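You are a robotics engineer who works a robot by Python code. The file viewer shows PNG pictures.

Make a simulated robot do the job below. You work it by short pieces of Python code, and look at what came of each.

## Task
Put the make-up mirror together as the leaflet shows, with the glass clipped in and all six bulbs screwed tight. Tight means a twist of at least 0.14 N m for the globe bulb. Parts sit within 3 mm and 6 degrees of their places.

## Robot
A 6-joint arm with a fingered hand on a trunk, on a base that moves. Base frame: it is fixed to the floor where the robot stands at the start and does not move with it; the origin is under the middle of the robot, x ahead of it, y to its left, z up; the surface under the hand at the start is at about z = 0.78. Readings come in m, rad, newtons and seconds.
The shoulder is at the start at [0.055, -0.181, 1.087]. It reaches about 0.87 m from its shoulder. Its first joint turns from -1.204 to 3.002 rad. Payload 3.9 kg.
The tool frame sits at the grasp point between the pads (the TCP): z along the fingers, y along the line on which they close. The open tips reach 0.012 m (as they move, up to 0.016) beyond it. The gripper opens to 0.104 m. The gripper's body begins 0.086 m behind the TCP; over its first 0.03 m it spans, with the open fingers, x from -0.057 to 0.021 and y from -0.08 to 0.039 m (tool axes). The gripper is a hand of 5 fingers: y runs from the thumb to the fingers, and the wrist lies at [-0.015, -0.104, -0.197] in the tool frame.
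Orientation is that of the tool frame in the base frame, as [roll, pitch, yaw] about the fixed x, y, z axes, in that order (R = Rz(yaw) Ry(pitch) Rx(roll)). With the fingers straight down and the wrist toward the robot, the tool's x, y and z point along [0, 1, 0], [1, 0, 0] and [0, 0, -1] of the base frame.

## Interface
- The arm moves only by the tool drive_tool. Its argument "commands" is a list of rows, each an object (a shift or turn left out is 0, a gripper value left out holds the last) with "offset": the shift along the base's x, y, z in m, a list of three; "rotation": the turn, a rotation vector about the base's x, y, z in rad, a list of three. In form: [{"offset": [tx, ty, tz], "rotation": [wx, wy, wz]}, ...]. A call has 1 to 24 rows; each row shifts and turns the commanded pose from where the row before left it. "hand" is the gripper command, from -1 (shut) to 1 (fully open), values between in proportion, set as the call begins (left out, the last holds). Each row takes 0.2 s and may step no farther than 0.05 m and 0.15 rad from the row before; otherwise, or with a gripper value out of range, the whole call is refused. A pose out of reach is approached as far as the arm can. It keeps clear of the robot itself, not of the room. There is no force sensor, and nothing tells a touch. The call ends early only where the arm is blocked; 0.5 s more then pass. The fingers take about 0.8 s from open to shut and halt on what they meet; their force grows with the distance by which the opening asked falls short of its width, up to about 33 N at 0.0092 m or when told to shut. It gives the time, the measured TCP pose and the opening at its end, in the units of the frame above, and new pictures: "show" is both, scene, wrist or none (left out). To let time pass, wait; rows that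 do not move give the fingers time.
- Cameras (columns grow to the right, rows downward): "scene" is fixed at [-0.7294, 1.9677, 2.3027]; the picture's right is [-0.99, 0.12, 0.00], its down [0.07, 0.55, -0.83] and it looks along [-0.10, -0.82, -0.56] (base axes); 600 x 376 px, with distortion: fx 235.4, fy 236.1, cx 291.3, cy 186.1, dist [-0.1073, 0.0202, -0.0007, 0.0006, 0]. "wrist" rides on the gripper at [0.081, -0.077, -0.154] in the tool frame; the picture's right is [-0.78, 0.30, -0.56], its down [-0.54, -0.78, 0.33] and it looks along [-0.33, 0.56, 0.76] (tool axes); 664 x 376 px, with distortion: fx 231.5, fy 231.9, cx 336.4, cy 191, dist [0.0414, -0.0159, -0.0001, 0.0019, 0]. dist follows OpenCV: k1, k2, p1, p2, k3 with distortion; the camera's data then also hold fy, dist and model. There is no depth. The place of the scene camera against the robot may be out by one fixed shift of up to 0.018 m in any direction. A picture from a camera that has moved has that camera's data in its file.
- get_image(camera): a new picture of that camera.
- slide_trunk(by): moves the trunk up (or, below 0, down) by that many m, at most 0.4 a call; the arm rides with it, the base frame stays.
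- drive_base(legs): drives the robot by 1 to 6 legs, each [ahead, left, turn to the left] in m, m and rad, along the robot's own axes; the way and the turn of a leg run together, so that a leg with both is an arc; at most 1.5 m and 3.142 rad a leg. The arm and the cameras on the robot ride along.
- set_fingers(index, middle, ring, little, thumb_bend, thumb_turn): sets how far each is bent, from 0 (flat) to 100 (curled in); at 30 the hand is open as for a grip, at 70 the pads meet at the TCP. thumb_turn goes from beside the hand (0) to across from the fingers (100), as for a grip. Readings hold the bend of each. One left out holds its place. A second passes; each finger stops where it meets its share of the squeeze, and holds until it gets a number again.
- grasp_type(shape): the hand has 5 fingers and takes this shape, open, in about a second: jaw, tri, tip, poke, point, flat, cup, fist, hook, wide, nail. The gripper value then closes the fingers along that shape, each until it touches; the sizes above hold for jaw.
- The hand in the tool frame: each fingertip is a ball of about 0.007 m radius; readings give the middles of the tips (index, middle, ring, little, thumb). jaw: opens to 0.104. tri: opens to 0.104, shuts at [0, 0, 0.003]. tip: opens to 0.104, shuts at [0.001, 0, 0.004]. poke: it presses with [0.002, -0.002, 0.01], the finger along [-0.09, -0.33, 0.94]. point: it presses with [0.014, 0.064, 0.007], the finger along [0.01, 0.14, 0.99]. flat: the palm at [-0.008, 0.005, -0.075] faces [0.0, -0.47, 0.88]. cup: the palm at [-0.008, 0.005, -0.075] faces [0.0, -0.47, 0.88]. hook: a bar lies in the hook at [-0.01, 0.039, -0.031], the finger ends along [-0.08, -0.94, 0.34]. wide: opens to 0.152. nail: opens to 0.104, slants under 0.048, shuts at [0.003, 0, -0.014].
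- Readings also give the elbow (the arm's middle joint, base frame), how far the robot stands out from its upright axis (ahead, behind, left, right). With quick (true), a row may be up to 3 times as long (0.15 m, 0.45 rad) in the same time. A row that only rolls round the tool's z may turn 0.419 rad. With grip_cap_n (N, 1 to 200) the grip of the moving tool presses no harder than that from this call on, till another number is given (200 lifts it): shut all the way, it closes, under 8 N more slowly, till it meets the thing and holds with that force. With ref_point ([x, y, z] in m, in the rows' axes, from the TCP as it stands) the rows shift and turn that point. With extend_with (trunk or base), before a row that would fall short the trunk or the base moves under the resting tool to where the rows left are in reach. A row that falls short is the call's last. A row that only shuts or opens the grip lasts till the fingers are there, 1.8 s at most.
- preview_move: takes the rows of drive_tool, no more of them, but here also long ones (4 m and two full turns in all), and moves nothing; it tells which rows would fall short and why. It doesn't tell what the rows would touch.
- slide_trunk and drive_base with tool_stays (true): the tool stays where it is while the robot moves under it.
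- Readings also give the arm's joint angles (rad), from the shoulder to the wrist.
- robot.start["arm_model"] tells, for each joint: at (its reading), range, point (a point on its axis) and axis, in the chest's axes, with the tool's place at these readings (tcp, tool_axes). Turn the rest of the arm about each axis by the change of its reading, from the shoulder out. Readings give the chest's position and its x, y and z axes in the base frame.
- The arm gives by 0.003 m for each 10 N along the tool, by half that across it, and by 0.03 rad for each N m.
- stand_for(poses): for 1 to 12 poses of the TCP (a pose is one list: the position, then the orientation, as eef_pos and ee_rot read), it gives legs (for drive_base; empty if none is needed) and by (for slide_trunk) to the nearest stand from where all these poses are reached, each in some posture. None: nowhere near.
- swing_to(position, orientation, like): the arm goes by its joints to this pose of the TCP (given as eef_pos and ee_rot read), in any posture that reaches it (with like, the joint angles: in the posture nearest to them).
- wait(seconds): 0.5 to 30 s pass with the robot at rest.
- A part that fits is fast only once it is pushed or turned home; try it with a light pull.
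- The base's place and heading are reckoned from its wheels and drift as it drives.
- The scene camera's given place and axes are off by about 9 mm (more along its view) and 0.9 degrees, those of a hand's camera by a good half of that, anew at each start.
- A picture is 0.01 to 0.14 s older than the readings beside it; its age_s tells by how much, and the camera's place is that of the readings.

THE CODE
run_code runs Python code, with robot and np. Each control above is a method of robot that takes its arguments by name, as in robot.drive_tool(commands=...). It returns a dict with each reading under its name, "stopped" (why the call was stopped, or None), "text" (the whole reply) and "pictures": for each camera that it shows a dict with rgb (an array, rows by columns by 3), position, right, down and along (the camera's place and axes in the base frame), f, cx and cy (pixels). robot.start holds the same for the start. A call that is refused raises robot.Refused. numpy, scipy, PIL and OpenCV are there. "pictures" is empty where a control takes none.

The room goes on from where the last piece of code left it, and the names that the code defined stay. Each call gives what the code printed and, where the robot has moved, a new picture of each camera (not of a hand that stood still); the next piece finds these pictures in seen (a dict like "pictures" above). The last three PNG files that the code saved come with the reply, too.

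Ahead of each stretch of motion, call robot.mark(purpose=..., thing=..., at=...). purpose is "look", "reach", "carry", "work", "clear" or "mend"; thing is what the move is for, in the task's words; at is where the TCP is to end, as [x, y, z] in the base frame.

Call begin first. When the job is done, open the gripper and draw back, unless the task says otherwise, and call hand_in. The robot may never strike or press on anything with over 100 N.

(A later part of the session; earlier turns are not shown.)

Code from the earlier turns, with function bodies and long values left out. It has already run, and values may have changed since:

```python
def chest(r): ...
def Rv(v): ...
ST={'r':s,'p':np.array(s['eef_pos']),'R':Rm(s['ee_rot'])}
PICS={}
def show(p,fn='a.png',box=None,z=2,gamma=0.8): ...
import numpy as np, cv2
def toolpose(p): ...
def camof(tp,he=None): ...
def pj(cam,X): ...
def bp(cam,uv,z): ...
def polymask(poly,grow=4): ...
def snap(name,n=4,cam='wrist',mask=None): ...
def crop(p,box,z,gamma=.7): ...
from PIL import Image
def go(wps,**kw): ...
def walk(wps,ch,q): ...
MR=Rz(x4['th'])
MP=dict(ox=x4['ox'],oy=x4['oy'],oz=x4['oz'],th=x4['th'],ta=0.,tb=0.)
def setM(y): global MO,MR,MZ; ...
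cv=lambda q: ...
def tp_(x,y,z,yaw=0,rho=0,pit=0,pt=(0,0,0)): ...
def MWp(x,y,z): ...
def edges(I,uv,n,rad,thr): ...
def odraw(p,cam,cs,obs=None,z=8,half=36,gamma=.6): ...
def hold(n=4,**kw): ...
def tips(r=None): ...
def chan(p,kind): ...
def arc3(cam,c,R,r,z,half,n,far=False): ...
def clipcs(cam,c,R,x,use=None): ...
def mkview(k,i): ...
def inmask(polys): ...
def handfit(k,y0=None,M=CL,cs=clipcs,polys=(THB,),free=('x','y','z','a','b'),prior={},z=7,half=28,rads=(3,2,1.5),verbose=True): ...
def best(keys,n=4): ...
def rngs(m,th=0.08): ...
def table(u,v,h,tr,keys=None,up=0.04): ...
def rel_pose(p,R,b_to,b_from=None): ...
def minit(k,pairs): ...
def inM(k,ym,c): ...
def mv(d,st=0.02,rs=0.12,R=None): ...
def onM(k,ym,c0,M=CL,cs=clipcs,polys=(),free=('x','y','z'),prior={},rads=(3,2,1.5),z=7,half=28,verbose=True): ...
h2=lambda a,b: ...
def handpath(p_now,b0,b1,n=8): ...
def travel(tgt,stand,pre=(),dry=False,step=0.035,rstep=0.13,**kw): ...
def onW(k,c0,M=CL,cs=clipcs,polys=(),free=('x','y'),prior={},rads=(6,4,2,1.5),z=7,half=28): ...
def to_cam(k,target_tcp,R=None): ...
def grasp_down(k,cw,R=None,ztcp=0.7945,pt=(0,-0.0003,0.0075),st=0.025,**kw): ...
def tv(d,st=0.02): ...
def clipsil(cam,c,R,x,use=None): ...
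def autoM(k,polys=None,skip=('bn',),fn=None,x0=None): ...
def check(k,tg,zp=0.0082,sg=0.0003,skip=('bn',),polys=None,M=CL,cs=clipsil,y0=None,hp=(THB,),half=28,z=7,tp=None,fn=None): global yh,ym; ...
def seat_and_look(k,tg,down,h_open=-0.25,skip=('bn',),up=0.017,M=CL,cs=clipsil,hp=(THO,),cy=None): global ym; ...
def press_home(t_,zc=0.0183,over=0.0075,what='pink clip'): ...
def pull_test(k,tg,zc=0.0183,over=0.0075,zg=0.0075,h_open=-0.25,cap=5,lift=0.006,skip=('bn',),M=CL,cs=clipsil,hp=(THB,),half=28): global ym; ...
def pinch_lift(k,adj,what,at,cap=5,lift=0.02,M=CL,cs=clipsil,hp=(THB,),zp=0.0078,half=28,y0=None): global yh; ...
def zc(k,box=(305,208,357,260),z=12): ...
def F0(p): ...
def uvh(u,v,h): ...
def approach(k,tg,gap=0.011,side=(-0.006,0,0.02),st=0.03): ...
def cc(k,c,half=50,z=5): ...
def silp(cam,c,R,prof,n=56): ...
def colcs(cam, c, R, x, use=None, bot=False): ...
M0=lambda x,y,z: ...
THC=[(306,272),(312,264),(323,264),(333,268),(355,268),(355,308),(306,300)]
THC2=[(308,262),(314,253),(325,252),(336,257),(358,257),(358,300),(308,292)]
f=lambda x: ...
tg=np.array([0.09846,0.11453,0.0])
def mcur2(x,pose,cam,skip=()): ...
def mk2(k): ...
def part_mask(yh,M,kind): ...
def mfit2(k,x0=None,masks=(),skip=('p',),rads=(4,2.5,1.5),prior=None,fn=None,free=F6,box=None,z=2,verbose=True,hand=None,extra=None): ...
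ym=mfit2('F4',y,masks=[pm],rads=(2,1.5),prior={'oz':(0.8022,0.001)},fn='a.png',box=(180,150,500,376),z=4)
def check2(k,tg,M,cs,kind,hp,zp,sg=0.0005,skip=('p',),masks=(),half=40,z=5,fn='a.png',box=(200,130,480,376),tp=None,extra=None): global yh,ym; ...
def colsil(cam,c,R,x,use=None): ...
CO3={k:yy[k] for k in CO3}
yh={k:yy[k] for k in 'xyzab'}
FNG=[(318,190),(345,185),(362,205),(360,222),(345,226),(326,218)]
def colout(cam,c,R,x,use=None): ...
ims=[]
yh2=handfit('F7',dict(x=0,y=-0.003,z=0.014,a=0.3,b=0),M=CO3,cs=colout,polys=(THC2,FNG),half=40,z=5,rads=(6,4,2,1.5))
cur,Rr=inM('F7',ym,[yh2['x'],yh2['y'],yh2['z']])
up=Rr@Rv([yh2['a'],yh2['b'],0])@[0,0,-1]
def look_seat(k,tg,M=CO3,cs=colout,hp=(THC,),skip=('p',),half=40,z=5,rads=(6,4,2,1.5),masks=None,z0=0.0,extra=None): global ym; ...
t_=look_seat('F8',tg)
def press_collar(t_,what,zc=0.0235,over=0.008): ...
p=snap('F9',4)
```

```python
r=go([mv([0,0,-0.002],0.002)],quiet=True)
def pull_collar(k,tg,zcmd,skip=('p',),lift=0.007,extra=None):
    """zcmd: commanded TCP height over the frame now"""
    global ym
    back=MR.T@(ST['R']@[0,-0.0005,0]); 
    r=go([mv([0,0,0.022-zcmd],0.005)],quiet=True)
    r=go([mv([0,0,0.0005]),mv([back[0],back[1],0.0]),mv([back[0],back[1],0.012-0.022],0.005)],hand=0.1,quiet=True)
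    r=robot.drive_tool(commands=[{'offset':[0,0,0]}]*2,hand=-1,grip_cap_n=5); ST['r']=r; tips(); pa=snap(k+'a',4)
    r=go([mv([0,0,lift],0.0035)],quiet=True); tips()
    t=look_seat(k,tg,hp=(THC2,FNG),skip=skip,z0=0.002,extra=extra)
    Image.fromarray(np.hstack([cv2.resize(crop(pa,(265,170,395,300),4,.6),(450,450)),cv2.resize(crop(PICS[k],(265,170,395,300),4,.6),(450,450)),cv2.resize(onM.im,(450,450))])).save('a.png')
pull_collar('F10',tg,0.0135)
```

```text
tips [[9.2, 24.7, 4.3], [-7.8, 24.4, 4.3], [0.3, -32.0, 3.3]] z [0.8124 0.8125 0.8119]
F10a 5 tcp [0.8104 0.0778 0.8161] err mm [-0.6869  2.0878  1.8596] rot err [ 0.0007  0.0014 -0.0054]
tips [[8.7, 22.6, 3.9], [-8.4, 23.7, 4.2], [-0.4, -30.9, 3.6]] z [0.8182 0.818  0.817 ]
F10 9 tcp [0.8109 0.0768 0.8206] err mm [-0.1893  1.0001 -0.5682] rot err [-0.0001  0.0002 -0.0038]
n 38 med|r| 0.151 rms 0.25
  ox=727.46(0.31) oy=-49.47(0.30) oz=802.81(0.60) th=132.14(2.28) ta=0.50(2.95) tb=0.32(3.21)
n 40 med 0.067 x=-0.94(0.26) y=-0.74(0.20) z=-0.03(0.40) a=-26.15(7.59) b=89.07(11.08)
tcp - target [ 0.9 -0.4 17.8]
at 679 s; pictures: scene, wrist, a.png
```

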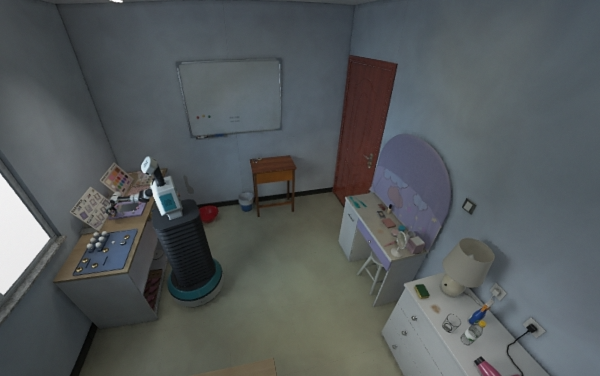

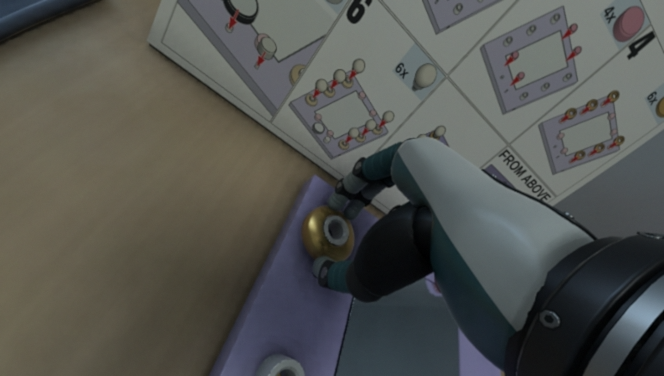

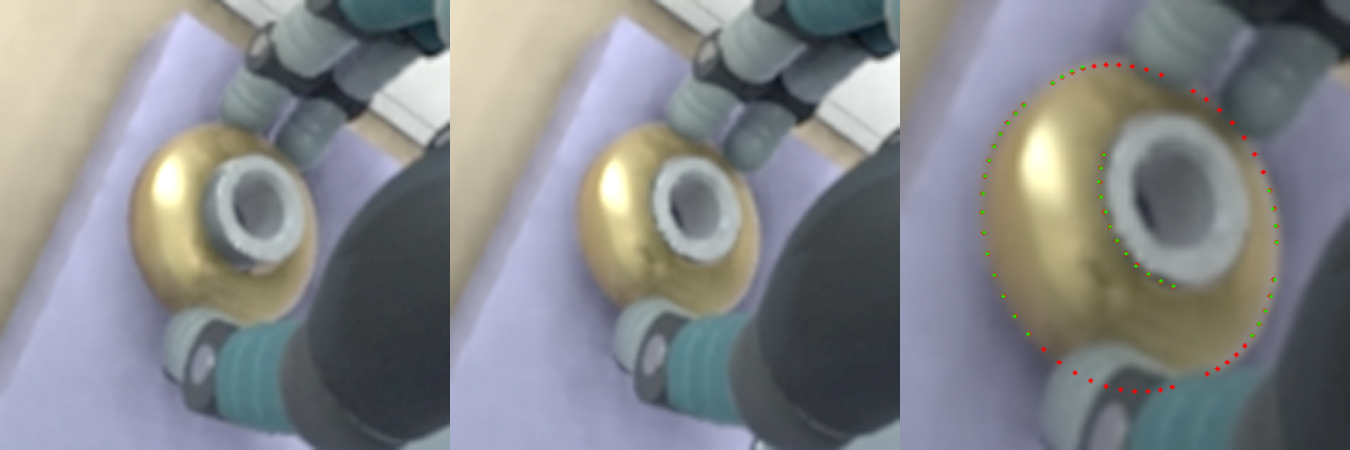

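```python
r=go([mv([0,0,-0.002]),mv([0,0,-0.001]),mv([0,0,0.010],0.006)],hand=0.05,grip_cap_n=33)
t_=look_seat('F11',tg); Image.fromarray(onM.im).save('b.png')
r=press_collar(t_,'gold collar 1',zc=0.022,over=0.0135)
p=snap('F12',4); Image.fromarray(crop(p,(265,170,395,300),4,.6)).save('c.png')
```

```text
t 680.7 pos [0.8104, 0.0748, 0.8324] rot [3.116, 0.003, 1.707] gap 0.0551 q [0.63, 0.646, 0.0, 0.925, 0.569, -0.949, -0.086] stopped None
  err mm [-0.7 -1.   1.2] rad [-0.003  0.    -0.003]
F11 9 tcp [0.811  0.0776 0.8318] err mm [-0.1402  1.8872  0.6165] rot err [-0.0004  0.0016 -0.0057]
n 43 med|r| 0.144 rms 0.483
  ox=727.82(0.30) oy=-48.53(0.27) oz=802.78(0.61) th=130.63(2.22) ta=-1.10(2.90) tb=-0.39(3.06)
n 62 med 0.107 x=-0.15(0.21) y=-1.24(0.19) z=-0.86(0.41) a=-49.49(7.73) b=-55.45(8.05)
tcp - target [ 0.4 -0.3 29.1]
press: give mm 12.8 None
tips [[7.4, 18.9, 3.3], [-9.1, 20.9, 3.1], [-0.2, -22.6, 3.3]] z [0.8219 0.8223 0.8205]
F12 5 tcp [0.8124 0.0777 0.8223] err mm [ 0.9075  1.5503 11.7303] rot err [-0.0001 -0.0091 -0.0049]
at 683 s; pictures: scene, wrist, a.png, b.png, c.png
```

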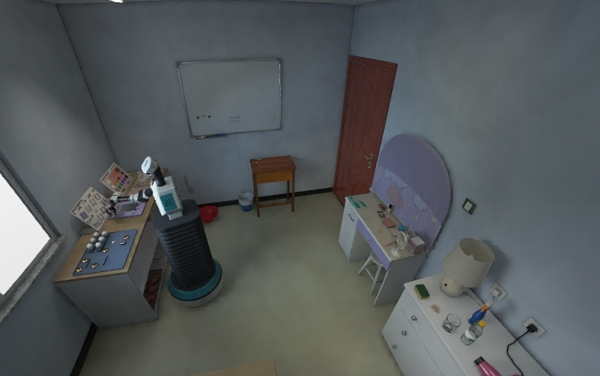

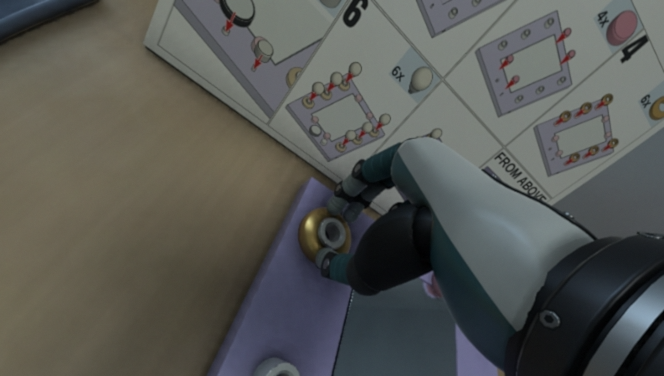

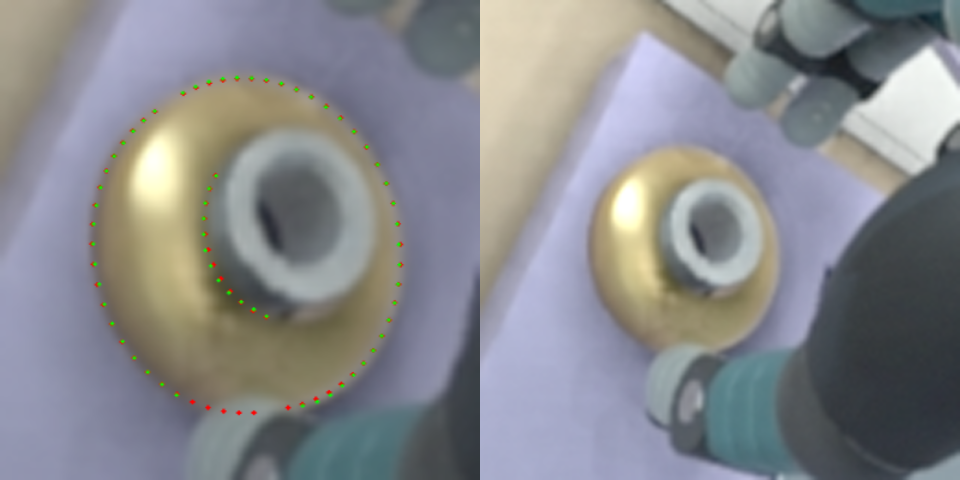

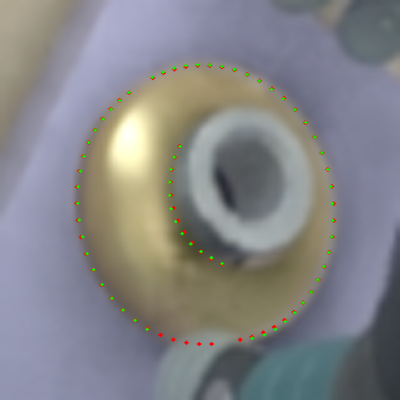

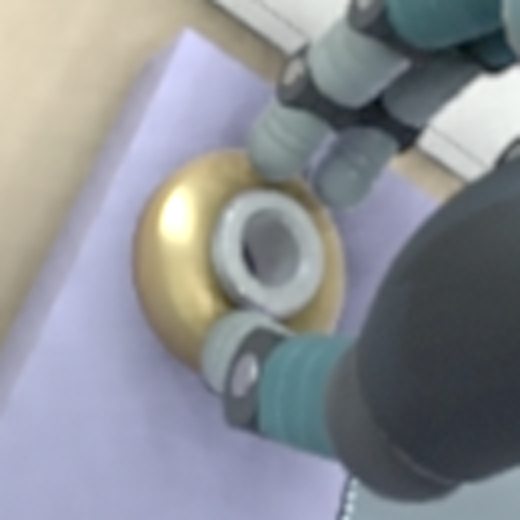

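```python
pull_collar('F13',tg,0.0085)
```

```text
tips [[8.8, 25.6, 3.5], [-9.7, 26.4, 4.8], [0.5, -30.9, 2.2]] z [0.8142 0.813  0.8141]
F13a 5 tcp [0.8109 0.0771 0.8164] err mm [-0.0428  1.0167  2.348 ] rot err [ 0.0017  0.0024 -0.0047]
tips [[9.1, 23.5, 3.5], [-9.2, 25.1, 3.1], [-0.2, -29.2, 3.2]] z [0.818  0.8186 0.8171]
F13 9 tcp [0.811  0.0781 0.8188] err mm [ 0.0429  2.057  -2.2866] rot err [ 0.0001  0.0018 -0.0048]
n 39 med|r| 0.134 rms 0.33
  ox=727.22(0.28) oy=-48.49(0.31) oz=801.64(0.60) th=131.08(2.12) ta=-1.31(2.98) tb=0.43(3.07)
n 41 med 0.068 x=-0.01(0.25) y=-0.26(0.20) z=-0.44(0.40) a=-12.86(7.27) b=62.21(10.82)
tcp - target [ 1.1 -0.  17.3]
at 689 s; pictures: scene, wrist, a.png
```

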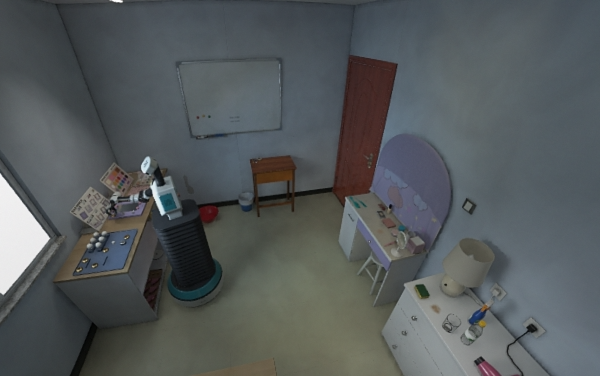

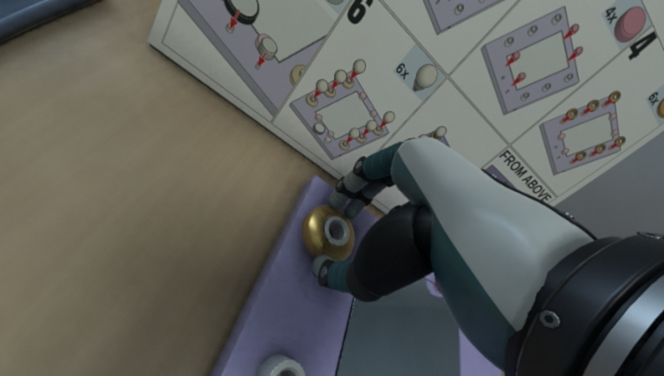

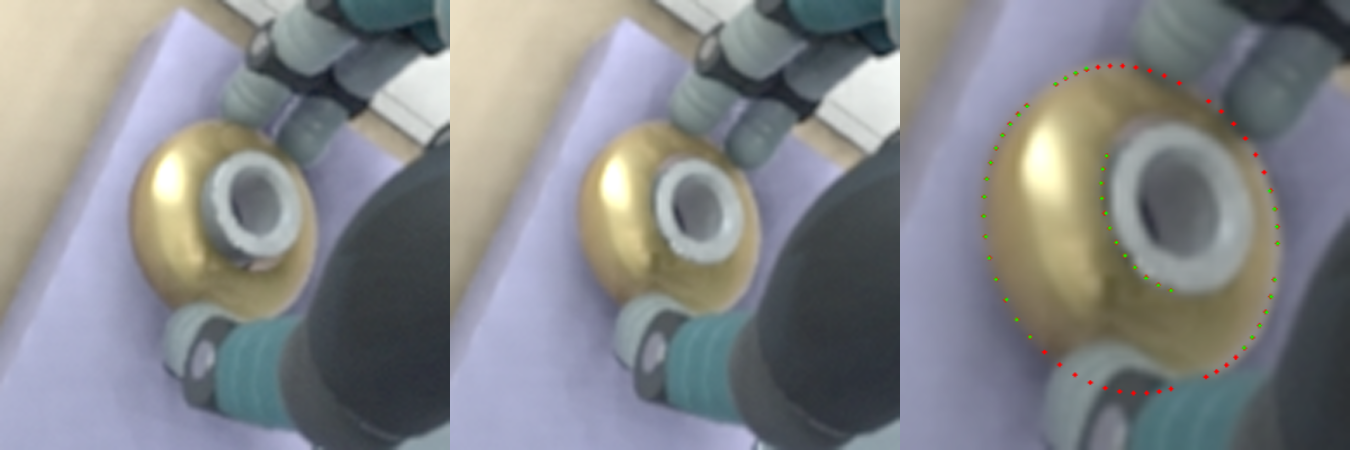

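```python
robot.mark(purpose='reach',thing='gold collar 2',at=[0.539,0.374,0.796])
r=go([mv([0,0,-0.003],0.003),mv([0,0,-0.003]),mv([0,0,0.0]),mv([0,0,0.02],0.012)],hand=0.154,grip_cap_n=30,quiet=True)
t_=look_seat('F14',tg); Image.fromarray(onM.im).save('b.png')
W=[mv([-0.01,0.01,0.02],0.025),tp_(0.545,0.35,0.862,42,1.5)+(0.045,0.13),tp_(0.5386,0.3736,0.838,42,1.5)+(0.02,)]
m,Q=walk([(ST['p'],ST['R'])]+W,chest(ST['r']),np.array(ST['r']['joint angles'])); print(m.min())
if m.min()>0.02:
    r=go(W,smooth=1); p=snap('G1',6); show(p,'a.png',z=2)
```

```text
F14 9 tcp [0.8098 0.0773 0.8424] err mm [-1.121   1.2195  1.3621] rot err [ 0.0007 -0.0014 -0.0041]
n 47 med|r| 0.114 rms 0.432
  ox=726.36(0.30) oy=-49.34(0.24) oz=802.81(0.44) th=130.79(2.21) ta=-0.56(1.89) tb=-0.18(2.87)
n 62 med 0.108 x=0.66(0.22) y=-0.78(0.19) z=-0.94(0.45) a=-42.71(9.93) b=-46.50(8.75)
tcp - target [ 0.8  0.1 39.7]
0.18544160458200432
t 693.9 pos [0.5373, 0.3746, 0.838] rot [3.117, 0.001, 2.306] gap 0.0592 q [0.059, 0.002, 0.0, 2.079, 0.182, -1.459, -0.257] stopped None
  err mm [-1.3  1.   0. ] rad [-0.002  0.001  0.002]
G1 7 tcp [0.5376 0.3759 0.8385] err mm [-0.9941  2.2711  0.515 ] rot err [-0.0003  0.0028 -0.0008]
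at 694 s; pictures: scene, wrist, b.png, a.png
```

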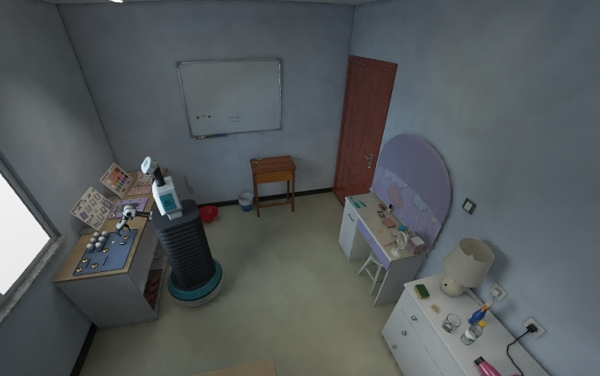

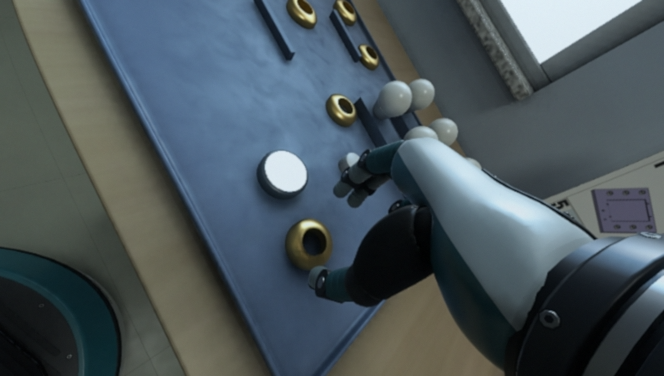

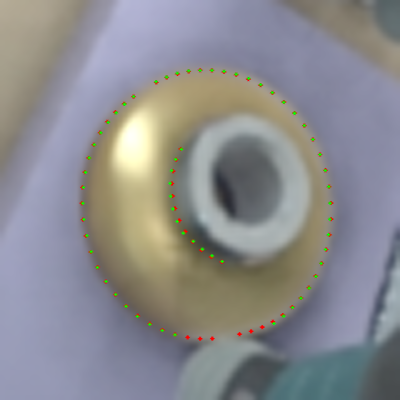

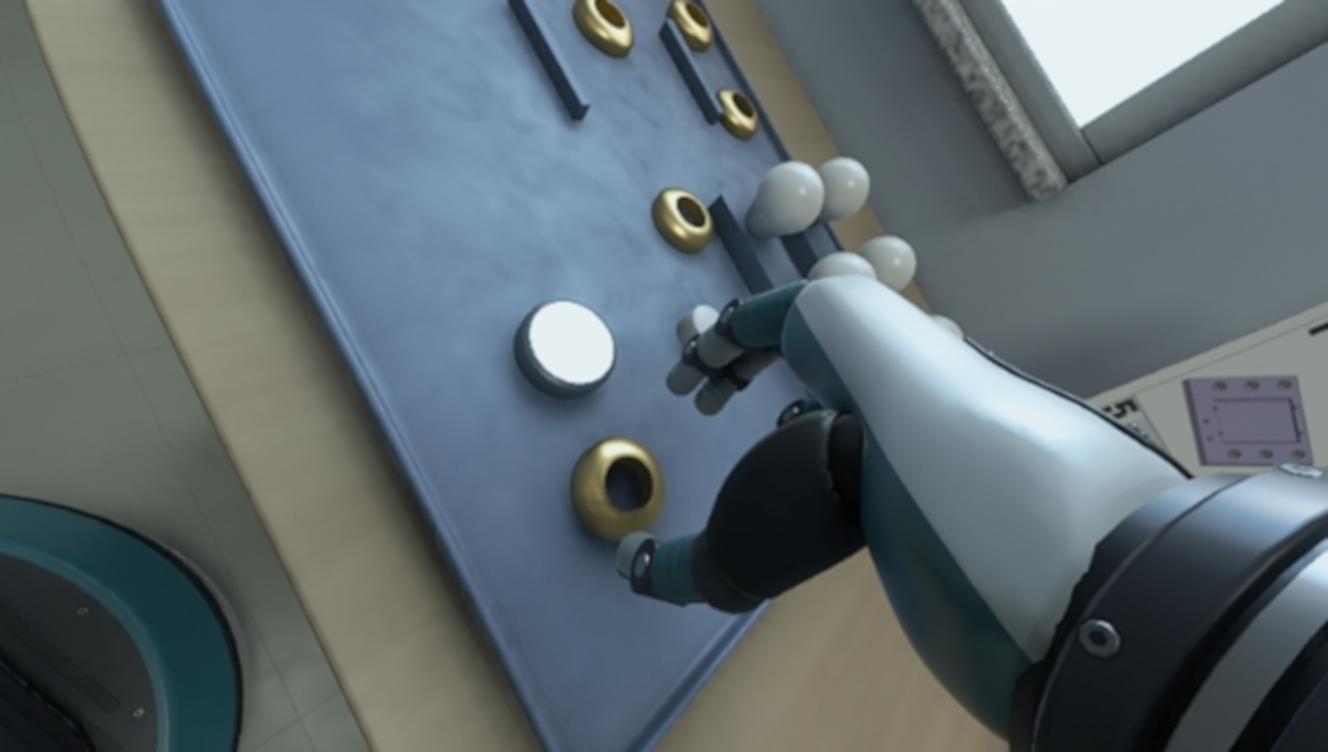

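```python
ZB=0.7835
def pick_collar(k,uv,what,at,R=None,ztcp=0.7932):
    global yh
    cw=onW(k,bp(camof(toolpose(PICS[k])),[uv],ZB+0.007)[0]-[0,0,0.007],M=CO3,cs=colout,polys=(THC,),half=36,z=5); print(cw); im1=cv2.resize(onM.im,(392,392))
    r=grasp_down(k,cw,R=R,ztcp=ztcp,pt=(0,-0.001,0.013)); tips()
    p=snap(k+'d',6); yh=handfit(k+'d',dict(x=0,y=0,z=0.0122,a=0.0,b=-0.03),M=CO3,cs=colout,polys=(THC,),prior={'z':(0.0122,0.0005),'a':(0,0.02),'b':(-0.03,0.02)},half=40,z=5,rads=(5,3,2)); im2=cv2.resize(handfit.im,(392,392))
    if abs(yh['x'])>0.004 or abs(yh['y'])>0.005: print('OFF CENTRE'); Image.fromarray(np.hstack([im1,im2])).save('a.png'); return
    pinch_lift(k+'l',[0.7*yh['x'],0,0],what,at,M=CO3,cs=colsil,hp=(THC2,),zp=0.0128,half=40,y0=dict(x=0,y=-0.004,z=0.0128,a=0,b=-0.03))
    Image.fromarray(np.hstack([im1,im2,cv2.resize(handfit.im,(392,392)),cv2.resize(crop(PICS[k+'l'],(265,170,395,300),4,.6),(392,392))])).save('a.png')
pick_collar('G1',(310,245),'gold collar 2',MWp(0,0.1145,0.018))
```

```text
n 60 med 0.22 x=2.34(0.09) y=1.55(0.08)
[0.5388 0.3728 0.7835]
t 695.3 pos [0.5391, 0.3724, 0.7965] rot [3.119, 0.002, 2.303] gap 0.0591 q [0.016, 0.019, 0.0, 1.981, 0.199, -1.319, -0.274] stopped None
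  err mm [-1.2  1.5  3.8] rad [-0.004  0.001 -0.001]
tips [[8.3, 37.1, 3.3], [-8.5, 37.1, 4.0], [1.2, -38.0, 2.7]] z [0.794  0.7934 0.7929]
G1d 7 tcp [0.5382 0.3734 0.7962] err mm [-2.1182  2.4787  3.565 ] rot err [-0.0006  0.0034 -0.0026]
n 68 med 0.121 x=0.02(0.15) y=0.82(0.15) z=12.79(0.27) a=-4.34(6.98) b=-22.95(6.85)
tips [[8.8, 20.7, 4.3], [-7.9, 19.9, 3.9], [1.1, -35.9, 2.6]] z [0.7926 0.793  0.7932]
t 698.2 pos [0.5397, 0.3733, 0.8144] rot [3.117, 0.002, 2.305] gap 0.0368 q [0.03, 0.012, 0.0, 2.028, 0.192, -1.377, -0.267] stopped None
  err mm [-0.6  2.3  1.7] rad [-0.003 -0.     0.001]
tips [[9.8, 22.0, 3.7], [-7.6, 20.3, 5.3], [0.3, -34.7, 3.6]] z [0.8112 0.8096 0.8099]
G1l 7 tcp [0.5373 0.3739 0.8134] err mm [-3.0446  2.9124  0.737 ] rot err [-0.0007  0.0037 -0.0021]
n 63 med 0.099 x=1.73(0.15) y=-7.02(0.18) z=13.23(0.32) a=-8.60(6.81) b=-9.56(6.56)
at 698 s; pictures: scene, wrist, a.png
```

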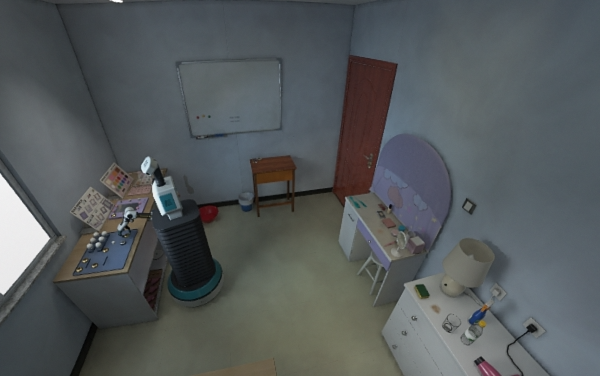

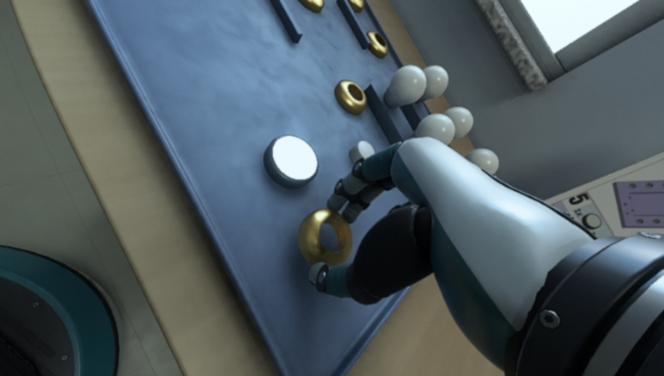

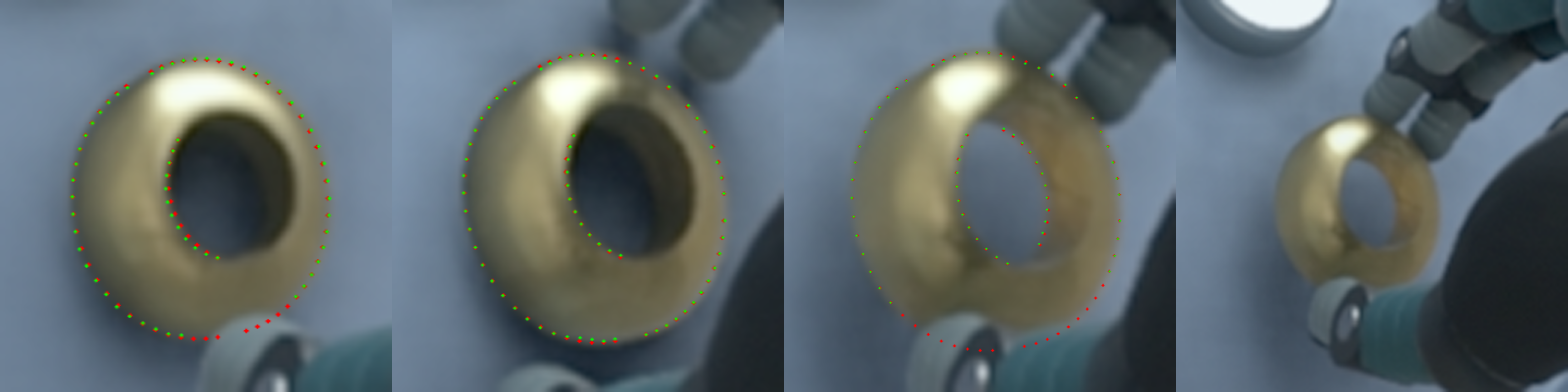

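```python
setM(dict(ym,ta=0,tb=0,oz=0.8025)); OFc=np.array([-0.001,0.0015,0.0])
def carry_to(tg,gap,yaw,pre=(),lift=0.02,st=0.04,hi=0.022):
    R=tp_(0,0,0,yaw,1.5)[1]; p=MWp(*tg)+[0,0,gap]-R@[yh['x'],yh['y'],yh['z']]-OFc
    W=list(pre)+[(p+[0,0,hi],R,st,0.12),(p+[0,0,0.006],R,0.012),(p,R,0.006)]
    m,Q=walk([(ST['p'],ST['R'])]+W,chest(ST['r']),np.array(ST['r']['joint angles'])); print('margin',m.min().round(2))
    if m.min()<0.02: print('NOT MOVED'); return None
    return go(W,smooth=1)
tg=np.array([0,0.11453,0.0]); r=carry_to(tg,0.023,35,pre=[mv([0,0,0.03],0.03)])
def cmask(k,x,y):
    cam=camof(toolpose(PICS[k])); return polymask(cv2.convexHull(pj(cam,colout(cam,MWp(x,y,0),MR,CO3)[0][0]).astype(np.float32))[:,0],2)
e_=check2('G2',tg,CO3,colsil,'collar',(THC2,),0.013,sg=0.0003,box=(200,100,480,376)); Image.fromarray(handfit.im).save('c.png')
```

```text
margin 0.2
t 701.4 pos [0.7193, 0.0648, 0.8377] rot [3.115, -0.001, 2.187] gap 0.0004 q [0.202, 0.944, 0.0, 1.347, 1.187, -0.979, -0.433] stopped None
  err mm [ 0.4 -0.3 -1.2] rad [0.001 0.    0.005]
G2 9 tcp [0.7183 0.0658 0.8373] err mm [-0.5385  0.6499 -1.5713] rot err [ 0.0065 -0.001   0.0015]
n 24 med 0.495 x=-0.61(0.22) y=-8.93(0.23) z=13.03(0.29) a=42.27(23.94) b=26.41(18.89)
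n 62 med|r| 0.24 rms 0.477
  ox=726.57(0.24) oy=-50.28(0.32) oz=802.30(0.43) th=131.75(2.16) ta=1.30(2.89) tb=0.41(2.96)
part - target mm [-0.22 -2.79 21.58] tilt deg [ 1.4 -1.2] tcp z over frame 34.9
at 701 s; pictures: scene, wrist, a.png, c.png
```

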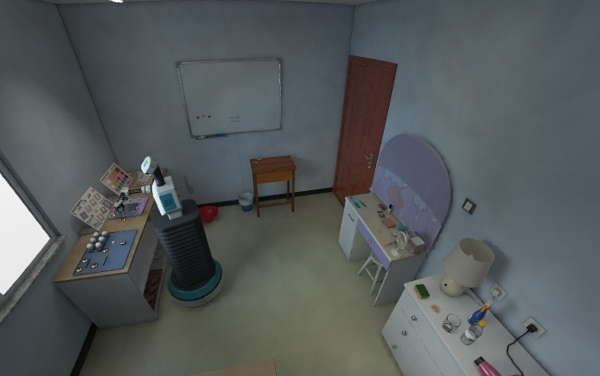

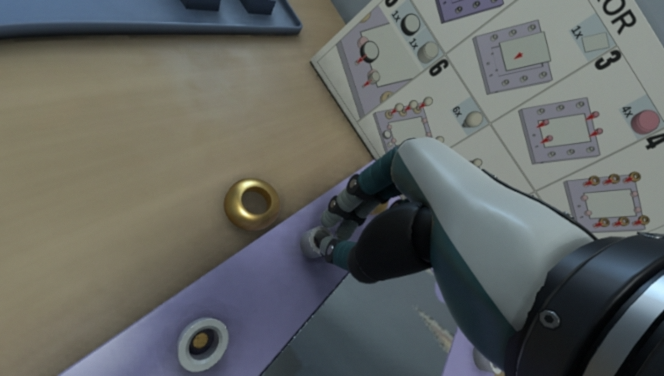

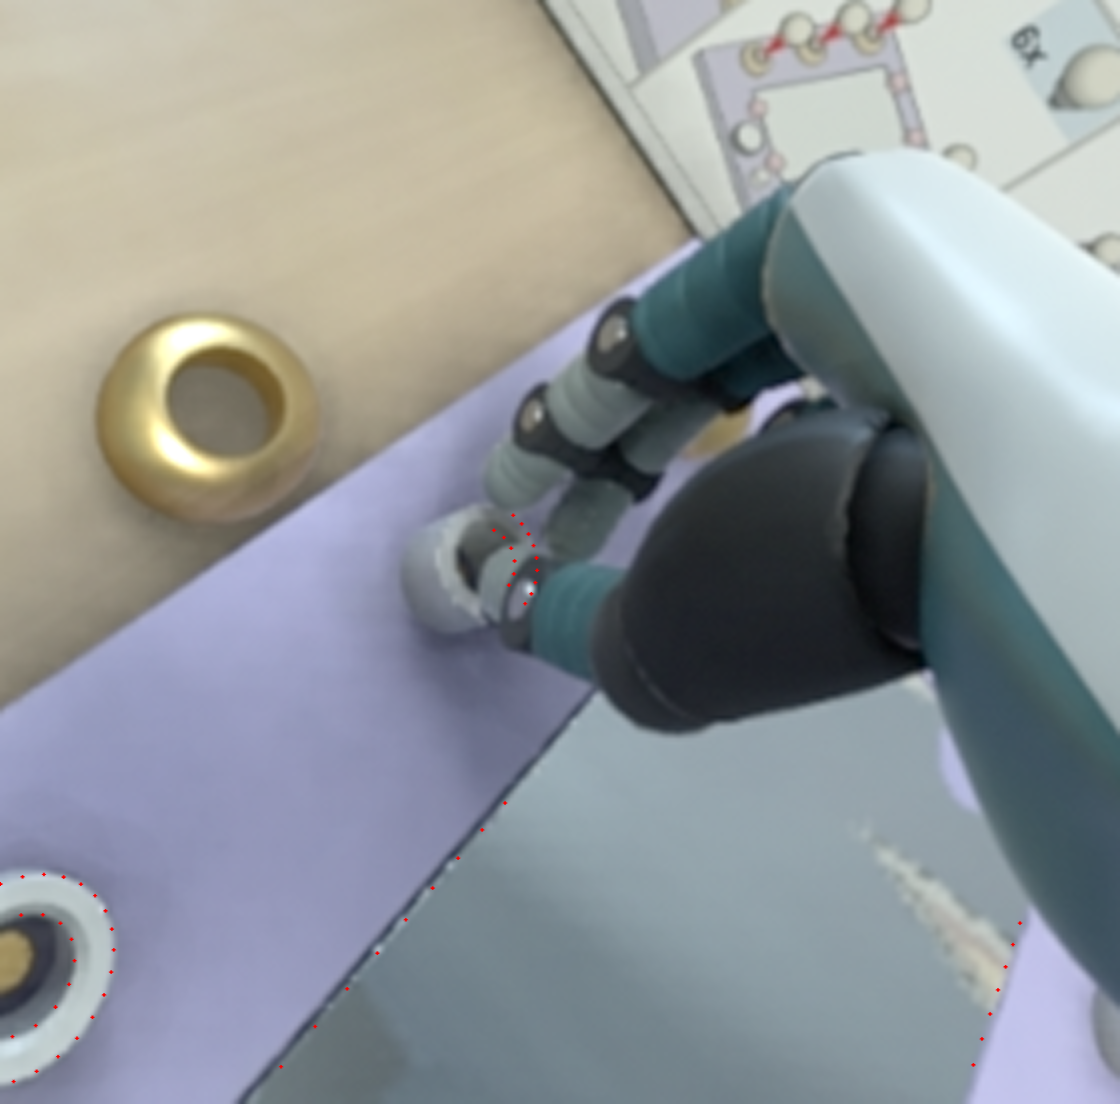

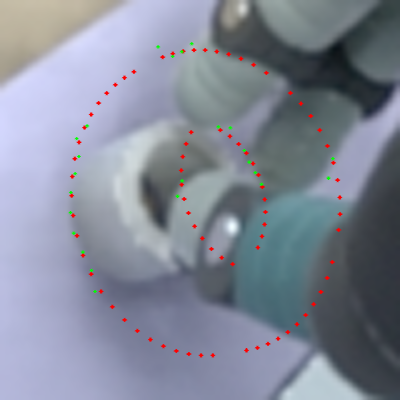

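```python
ZBN=0.7805
cw=onW('G2',bp(camof(toolpose(PICS['G2'])),[(253,203)],ZBN+0.007)[0]-[0,0,0.007],M=CO3,cs=colout,half=40,z=5,free=('x','y','z'),prior={'z':(0,0.001)}); print(cw, MR.T@(cw-MWp(0,0,0))); Image.fromarray(onM.im).save('b.png')
for k in('F2','G1d'):
    handfit(k,dict(x=0,y=0,z=0.0122,a=0.0,b=-0.03),M=CO3,cs=colout,polys=(THC,),prior={'z':(0.0122,0.002),'a':(0,0.02),'b':(-0.03,0.02)},half=40,z=5,rads=(5,3,2))
for k in('F3','F4','F5','F6','G1l'):
    handfit(k,dict(x=0,y=-0.005,z=0.0128,a=0.0,b=-0.03),M=CO3,cs=colsil,polys=(THC2,),prior={'z':(0.0128,0.002)},half=40,z=5,rads=(5,3,2))
Image.fromarray(np.hstack([crop(PICS[k],(300,175,375,310),6,.55) for k in('F2','G1d','A12')])).save('a.png')
```

```text
n 68 med 0.207 x=3.70(0.16) y=1.30(0.11) z=-5.64(0.44)
[0.6906 0.1208 0.7749] [-0.0133  0.1734 -0.0276]
n 68 med 0.12 x=-1.35(0.17) y=1.45(0.16) z=13.37(0.30) a=-22.42(7.00) b=-39.08(7.16)
n 68 med 0.131 x=-0.08(0.16) y=0.92(0.17) z=12.98(0.30) a=-4.93(7.10) b=-24.66(7.21)
n 64 med 0.088 x=-0.83(0.18) y=-4.54(0.21) z=12.92(0.38) a=-0.26(6.63) b=-41.22(7.17)
n 64 med 0.128 x=-0.77(0.21) y=-4.14(0.23) z=13.49(0.43) a=-15.67(8.11) b=-39.42(7.21)
n 64 med 0.091 x=-0.30(0.20) y=-4.71(0.22) z=12.61(0.40) a=1.73(6.58) b=-28.90(7.66)
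n 64 med 0.087 x=-0.37(0.19) y=-4.59(0.21) z=12.71(0.39) a=-0.59(6.96) b=-34.04(7.84)
n 63 med 0.107 x=1.59(0.18) y=-6.84(0.23) z=13.54(0.41) a=-12.08(7.27) b=-10.90(7.35)
at 701 s; pictures: b.png, a.png
```

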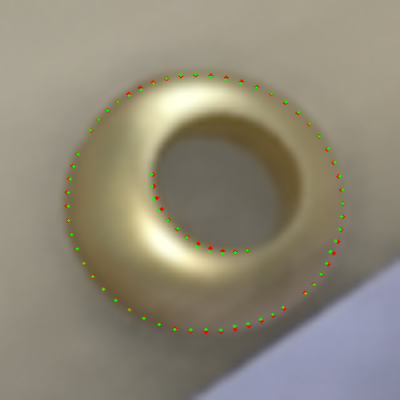

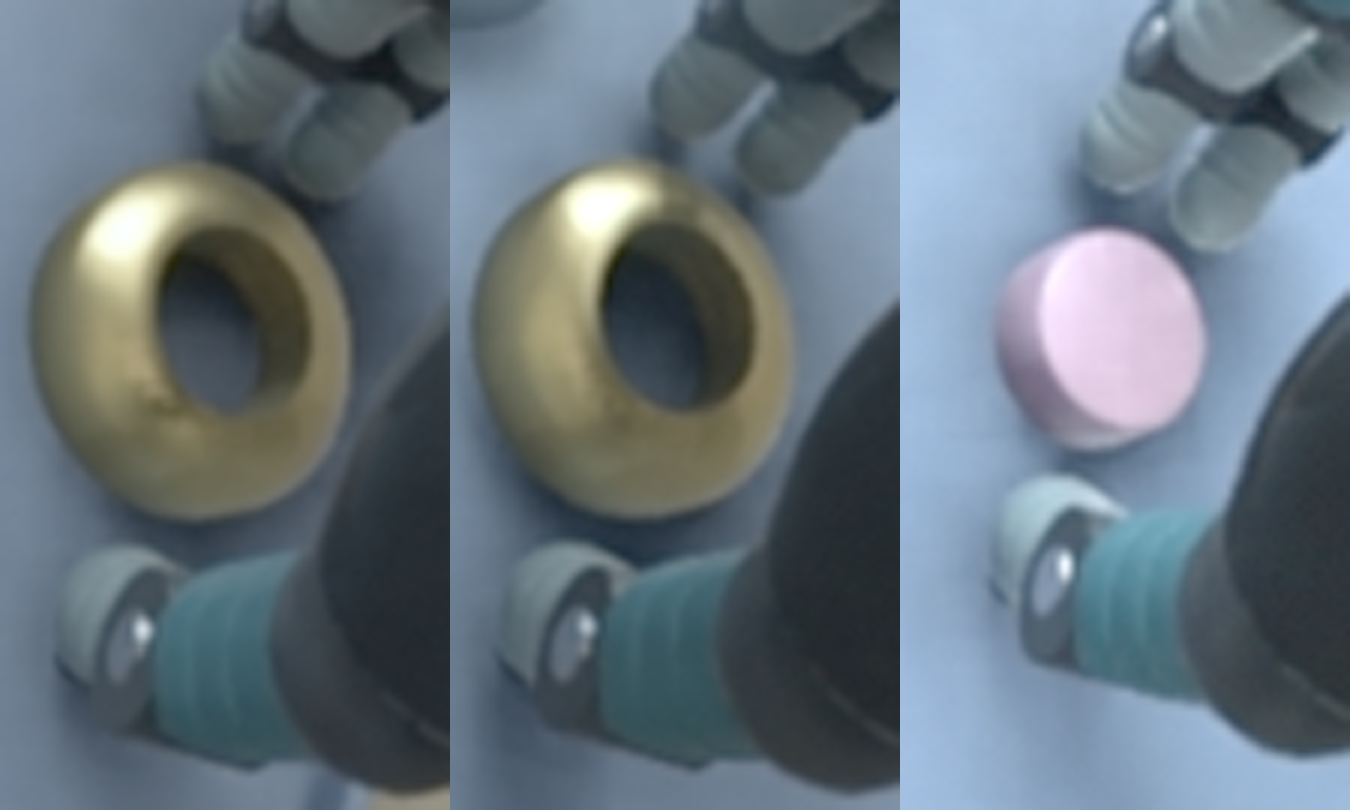

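```python
robot.mark(purpose='mend',thing='gold collar 2 (slipped onto the bench)',at=[0.688,0.12,0.792])
cw=onW('G2',[0.6875,0.1195,ZBN],M=CO3,cs=colout,half=40,z=5); print(cw)
Rg=tp_(0,0,0,9,-0.7)[1]
W=[mv([0,0.008,0.008],0.012),(np.array([cw[0],cw[1]+0.002,0.838])-OFc,Rg,0.025,0.12),(np.array([cw[0],cw[1]+0.001,0.822])-OFc,Rg,0.016)]
r=go(W,hand=0.154,grip_cap_n=30)
p=snap('G3',6); show(p,'a.png',z=2)
```

```text
n 64 med 0.578 x=1.27(0.10) y=-0.26(0.10)
[0.6888 0.1192 0.7805]
t 703.3 pos [0.6894, 0.1194, 0.8241] rot [-3.128, 0.003, 1.729] gap 0.0601 q [0.08, 0.754, 0.0, 1.632, 0.534, -1.068, 0.368] stopped None
  err mm [-0.4  0.7  2.1] rad [-0.003  0.001  0.001]
G3 7 tcp [0.6906 0.1227 0.8221] err mm [0.7935 4.0073 0.0787] rot err [-0.0008  0.0035 -0.0015]
at 703 s; pictures: scene, wrist, a.png
```

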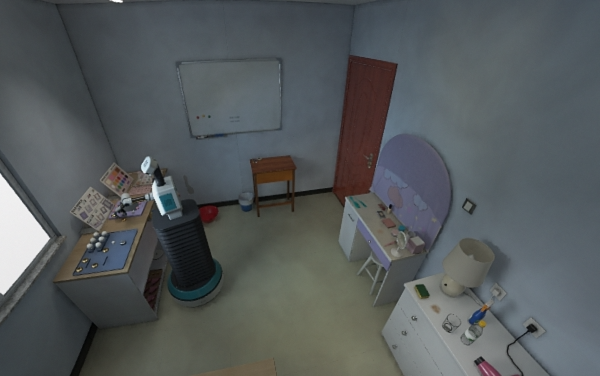

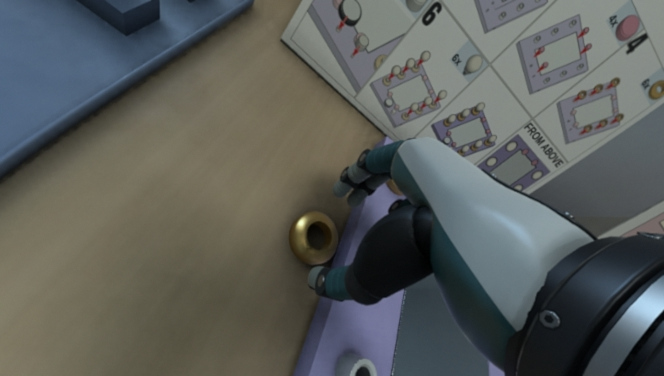

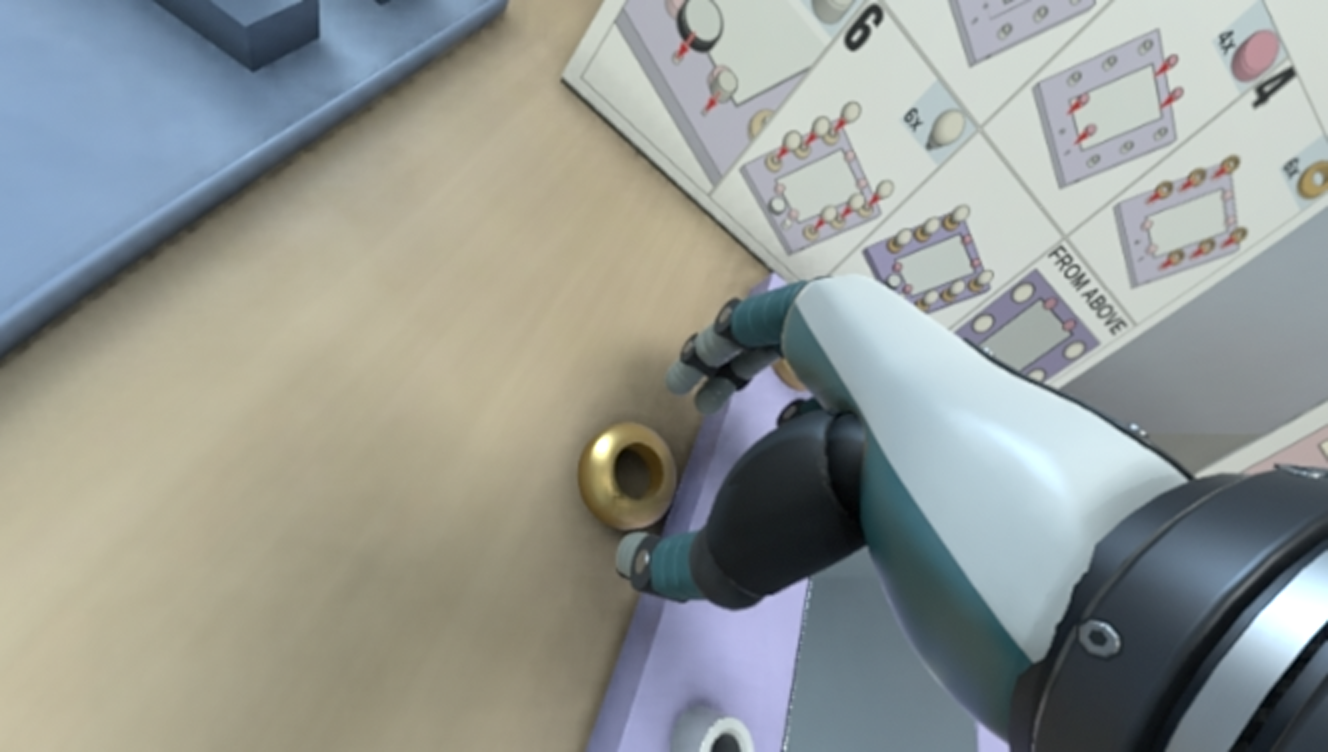

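```python
_chan=chan; GW=[False]
def chan(p,kind):
    if kind=='gold' and GW[0]:
        a=p['rgb'].astype(float); return 100*(a[...,0]-a[...,2])/(a[...,0]+8)
    if kind=='neutral':
        a=p['rgb'].astype(float); return 200*(a[...,1]-a[...,2])/(a[...,1]+8)
    return _chan(p,kind)
GW[0]=True
cw=onW('G3',[0.6888,0.1192,ZBN],M=CO3,cs=colout,polys=(THC,),half=36,z=5); print(cw); im1=cv2.resize(onM.im,(392,392))
r=grasp_down('G3',cw,ztcp=0.7890,pt=(0,0.001,0.012)); tips()
p=snap('G4',6); yh=handfit('G4',dict(x=0,y=0,z=0.0115,a=-0.03,b=-0.03),M=CO3,cs=colout,polys=(THC,),prior={'z':(0.0118,0.002),'a':(-0.04,0.02),'b':(-0.03,0.02)},half=40,z=5,rads=(5,3,2)); im2=cv2.resize(handfit.im,(392,392))
Image.fromarray(np.hstack([im1,im2,cv2.resize(crop(p,(265,170,395,300),4,.6),(392,392))])).save('a.png')
```

```text
n 63 med 0.672 x=1.11(0.09) y=3.53(0.08)
[0.6899 0.1227 0.7805]
t 704.6 pos [0.6888, 0.1204, 0.7915] rot [-3.133, 0.002, 1.729] gap 0.0604 q [0.082, 0.695, 0.0, 1.553, 0.497, -0.997, 0.321] stopped None
  err mm [0.5 1.8 2.6] rad [-0.001 -0.004  0.001]
tips [[8.3, 37.0, 3.7], [-7.8, 37.4, 3.4], [0.9, -38.0, 2.7]] z [0.7875 0.7878 0.7891]
G4 7 tcp [0.6888 0.1219 0.79  ] err mm [0.568  3.2823 1.1228] rot err [ 0.0013 -0.0024 -0.0004]
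n 63 med 0.377 x=3.13(0.30) y=-1.14(0.30) z=3.81(0.53) a=-62.54(9.45) b=49.57(10.65)
at 705 s; pictures: scene, wrist, a.png
```

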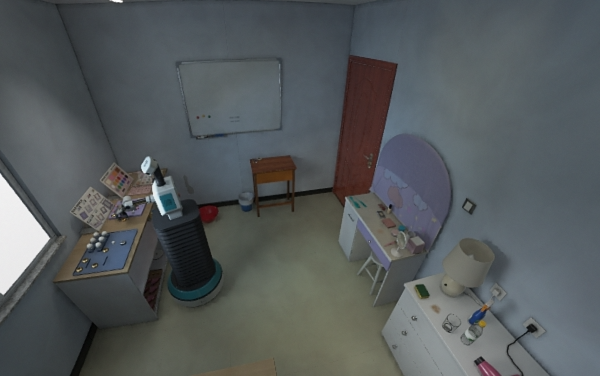

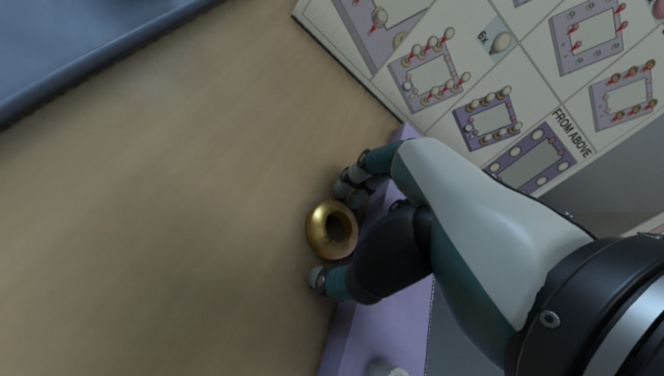

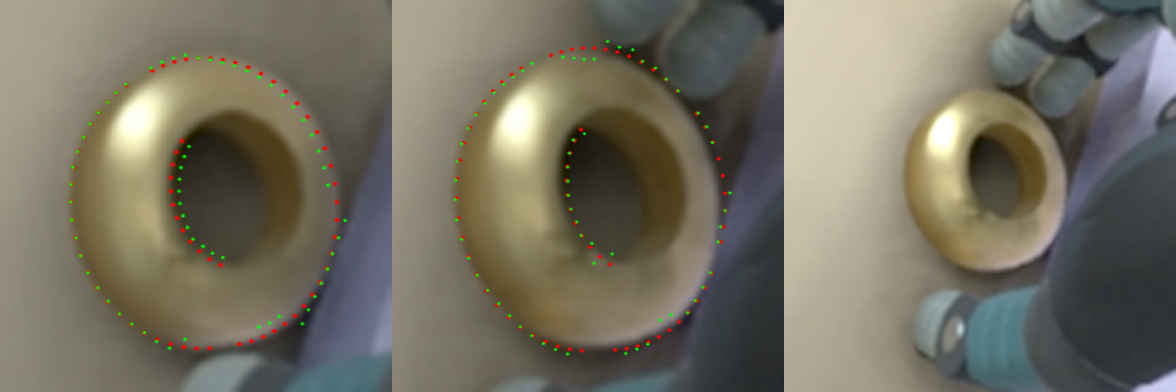

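```python
r=go([tv([0,0,0.0014])]*3,hand=-1,grip_cap_n=4); tips()
robot.mark(purpose='carry',thing='gold collar 2',at=[round(float(v),3) for v in MWp(0,0.1145,0.018)])
r=go([mv([0,0.0005,0.006],0.006),mv([0,0.002,0.02],0.007)]); tips()
p=snap('G5',6); Image.fromarray(np.hstack([crop(PICS[k],(280,175,385,300),6,.55) for k in('G4','G5')])).save('a.png')
```

```text
t 705.6 pos [0.6886, 0.1199, 0.7914] rot [-3.139, 0.0, 1.73] gap 0.0447 q [0.08, 0.695, 0.0, 1.552, 0.499, -0.986, 0.323] stopped None
  err mm [0.3 1.3 3.9] rad [ 0.002 -0.01   0.002]
tips [[9.2, 31.1, 3.5], [-9.0, 27.3, 4.0], [0.6, -30.3, 3.0]] z [0.7878 0.7873 0.7885]
t 707.1 pos [0.6863, 0.1205, 0.8081] rot [-3.127, 0.003, 1.728] gap 0.0412 q [0.075, 0.726, 0.0, 1.602, 0.515, -1.037, 0.351] stopped None
  err mm [-1.7 -0.1  0.6] rad [-0.003  0.002  0.   ]
tips [[9.4, 27.2, 4.3], [-8.6, 27.4, 3.8], [0.6, -30.3, 3.0]] z [0.8034 0.8039 0.8055]
G5 7 tcp [0.6863 0.1215 0.8071] err mm [-1.6809  0.9606 -0.4261] rot err [-0.0002  0.0052 -0.0027]
at 707 s; pictures: scene, wrist, a.png
```

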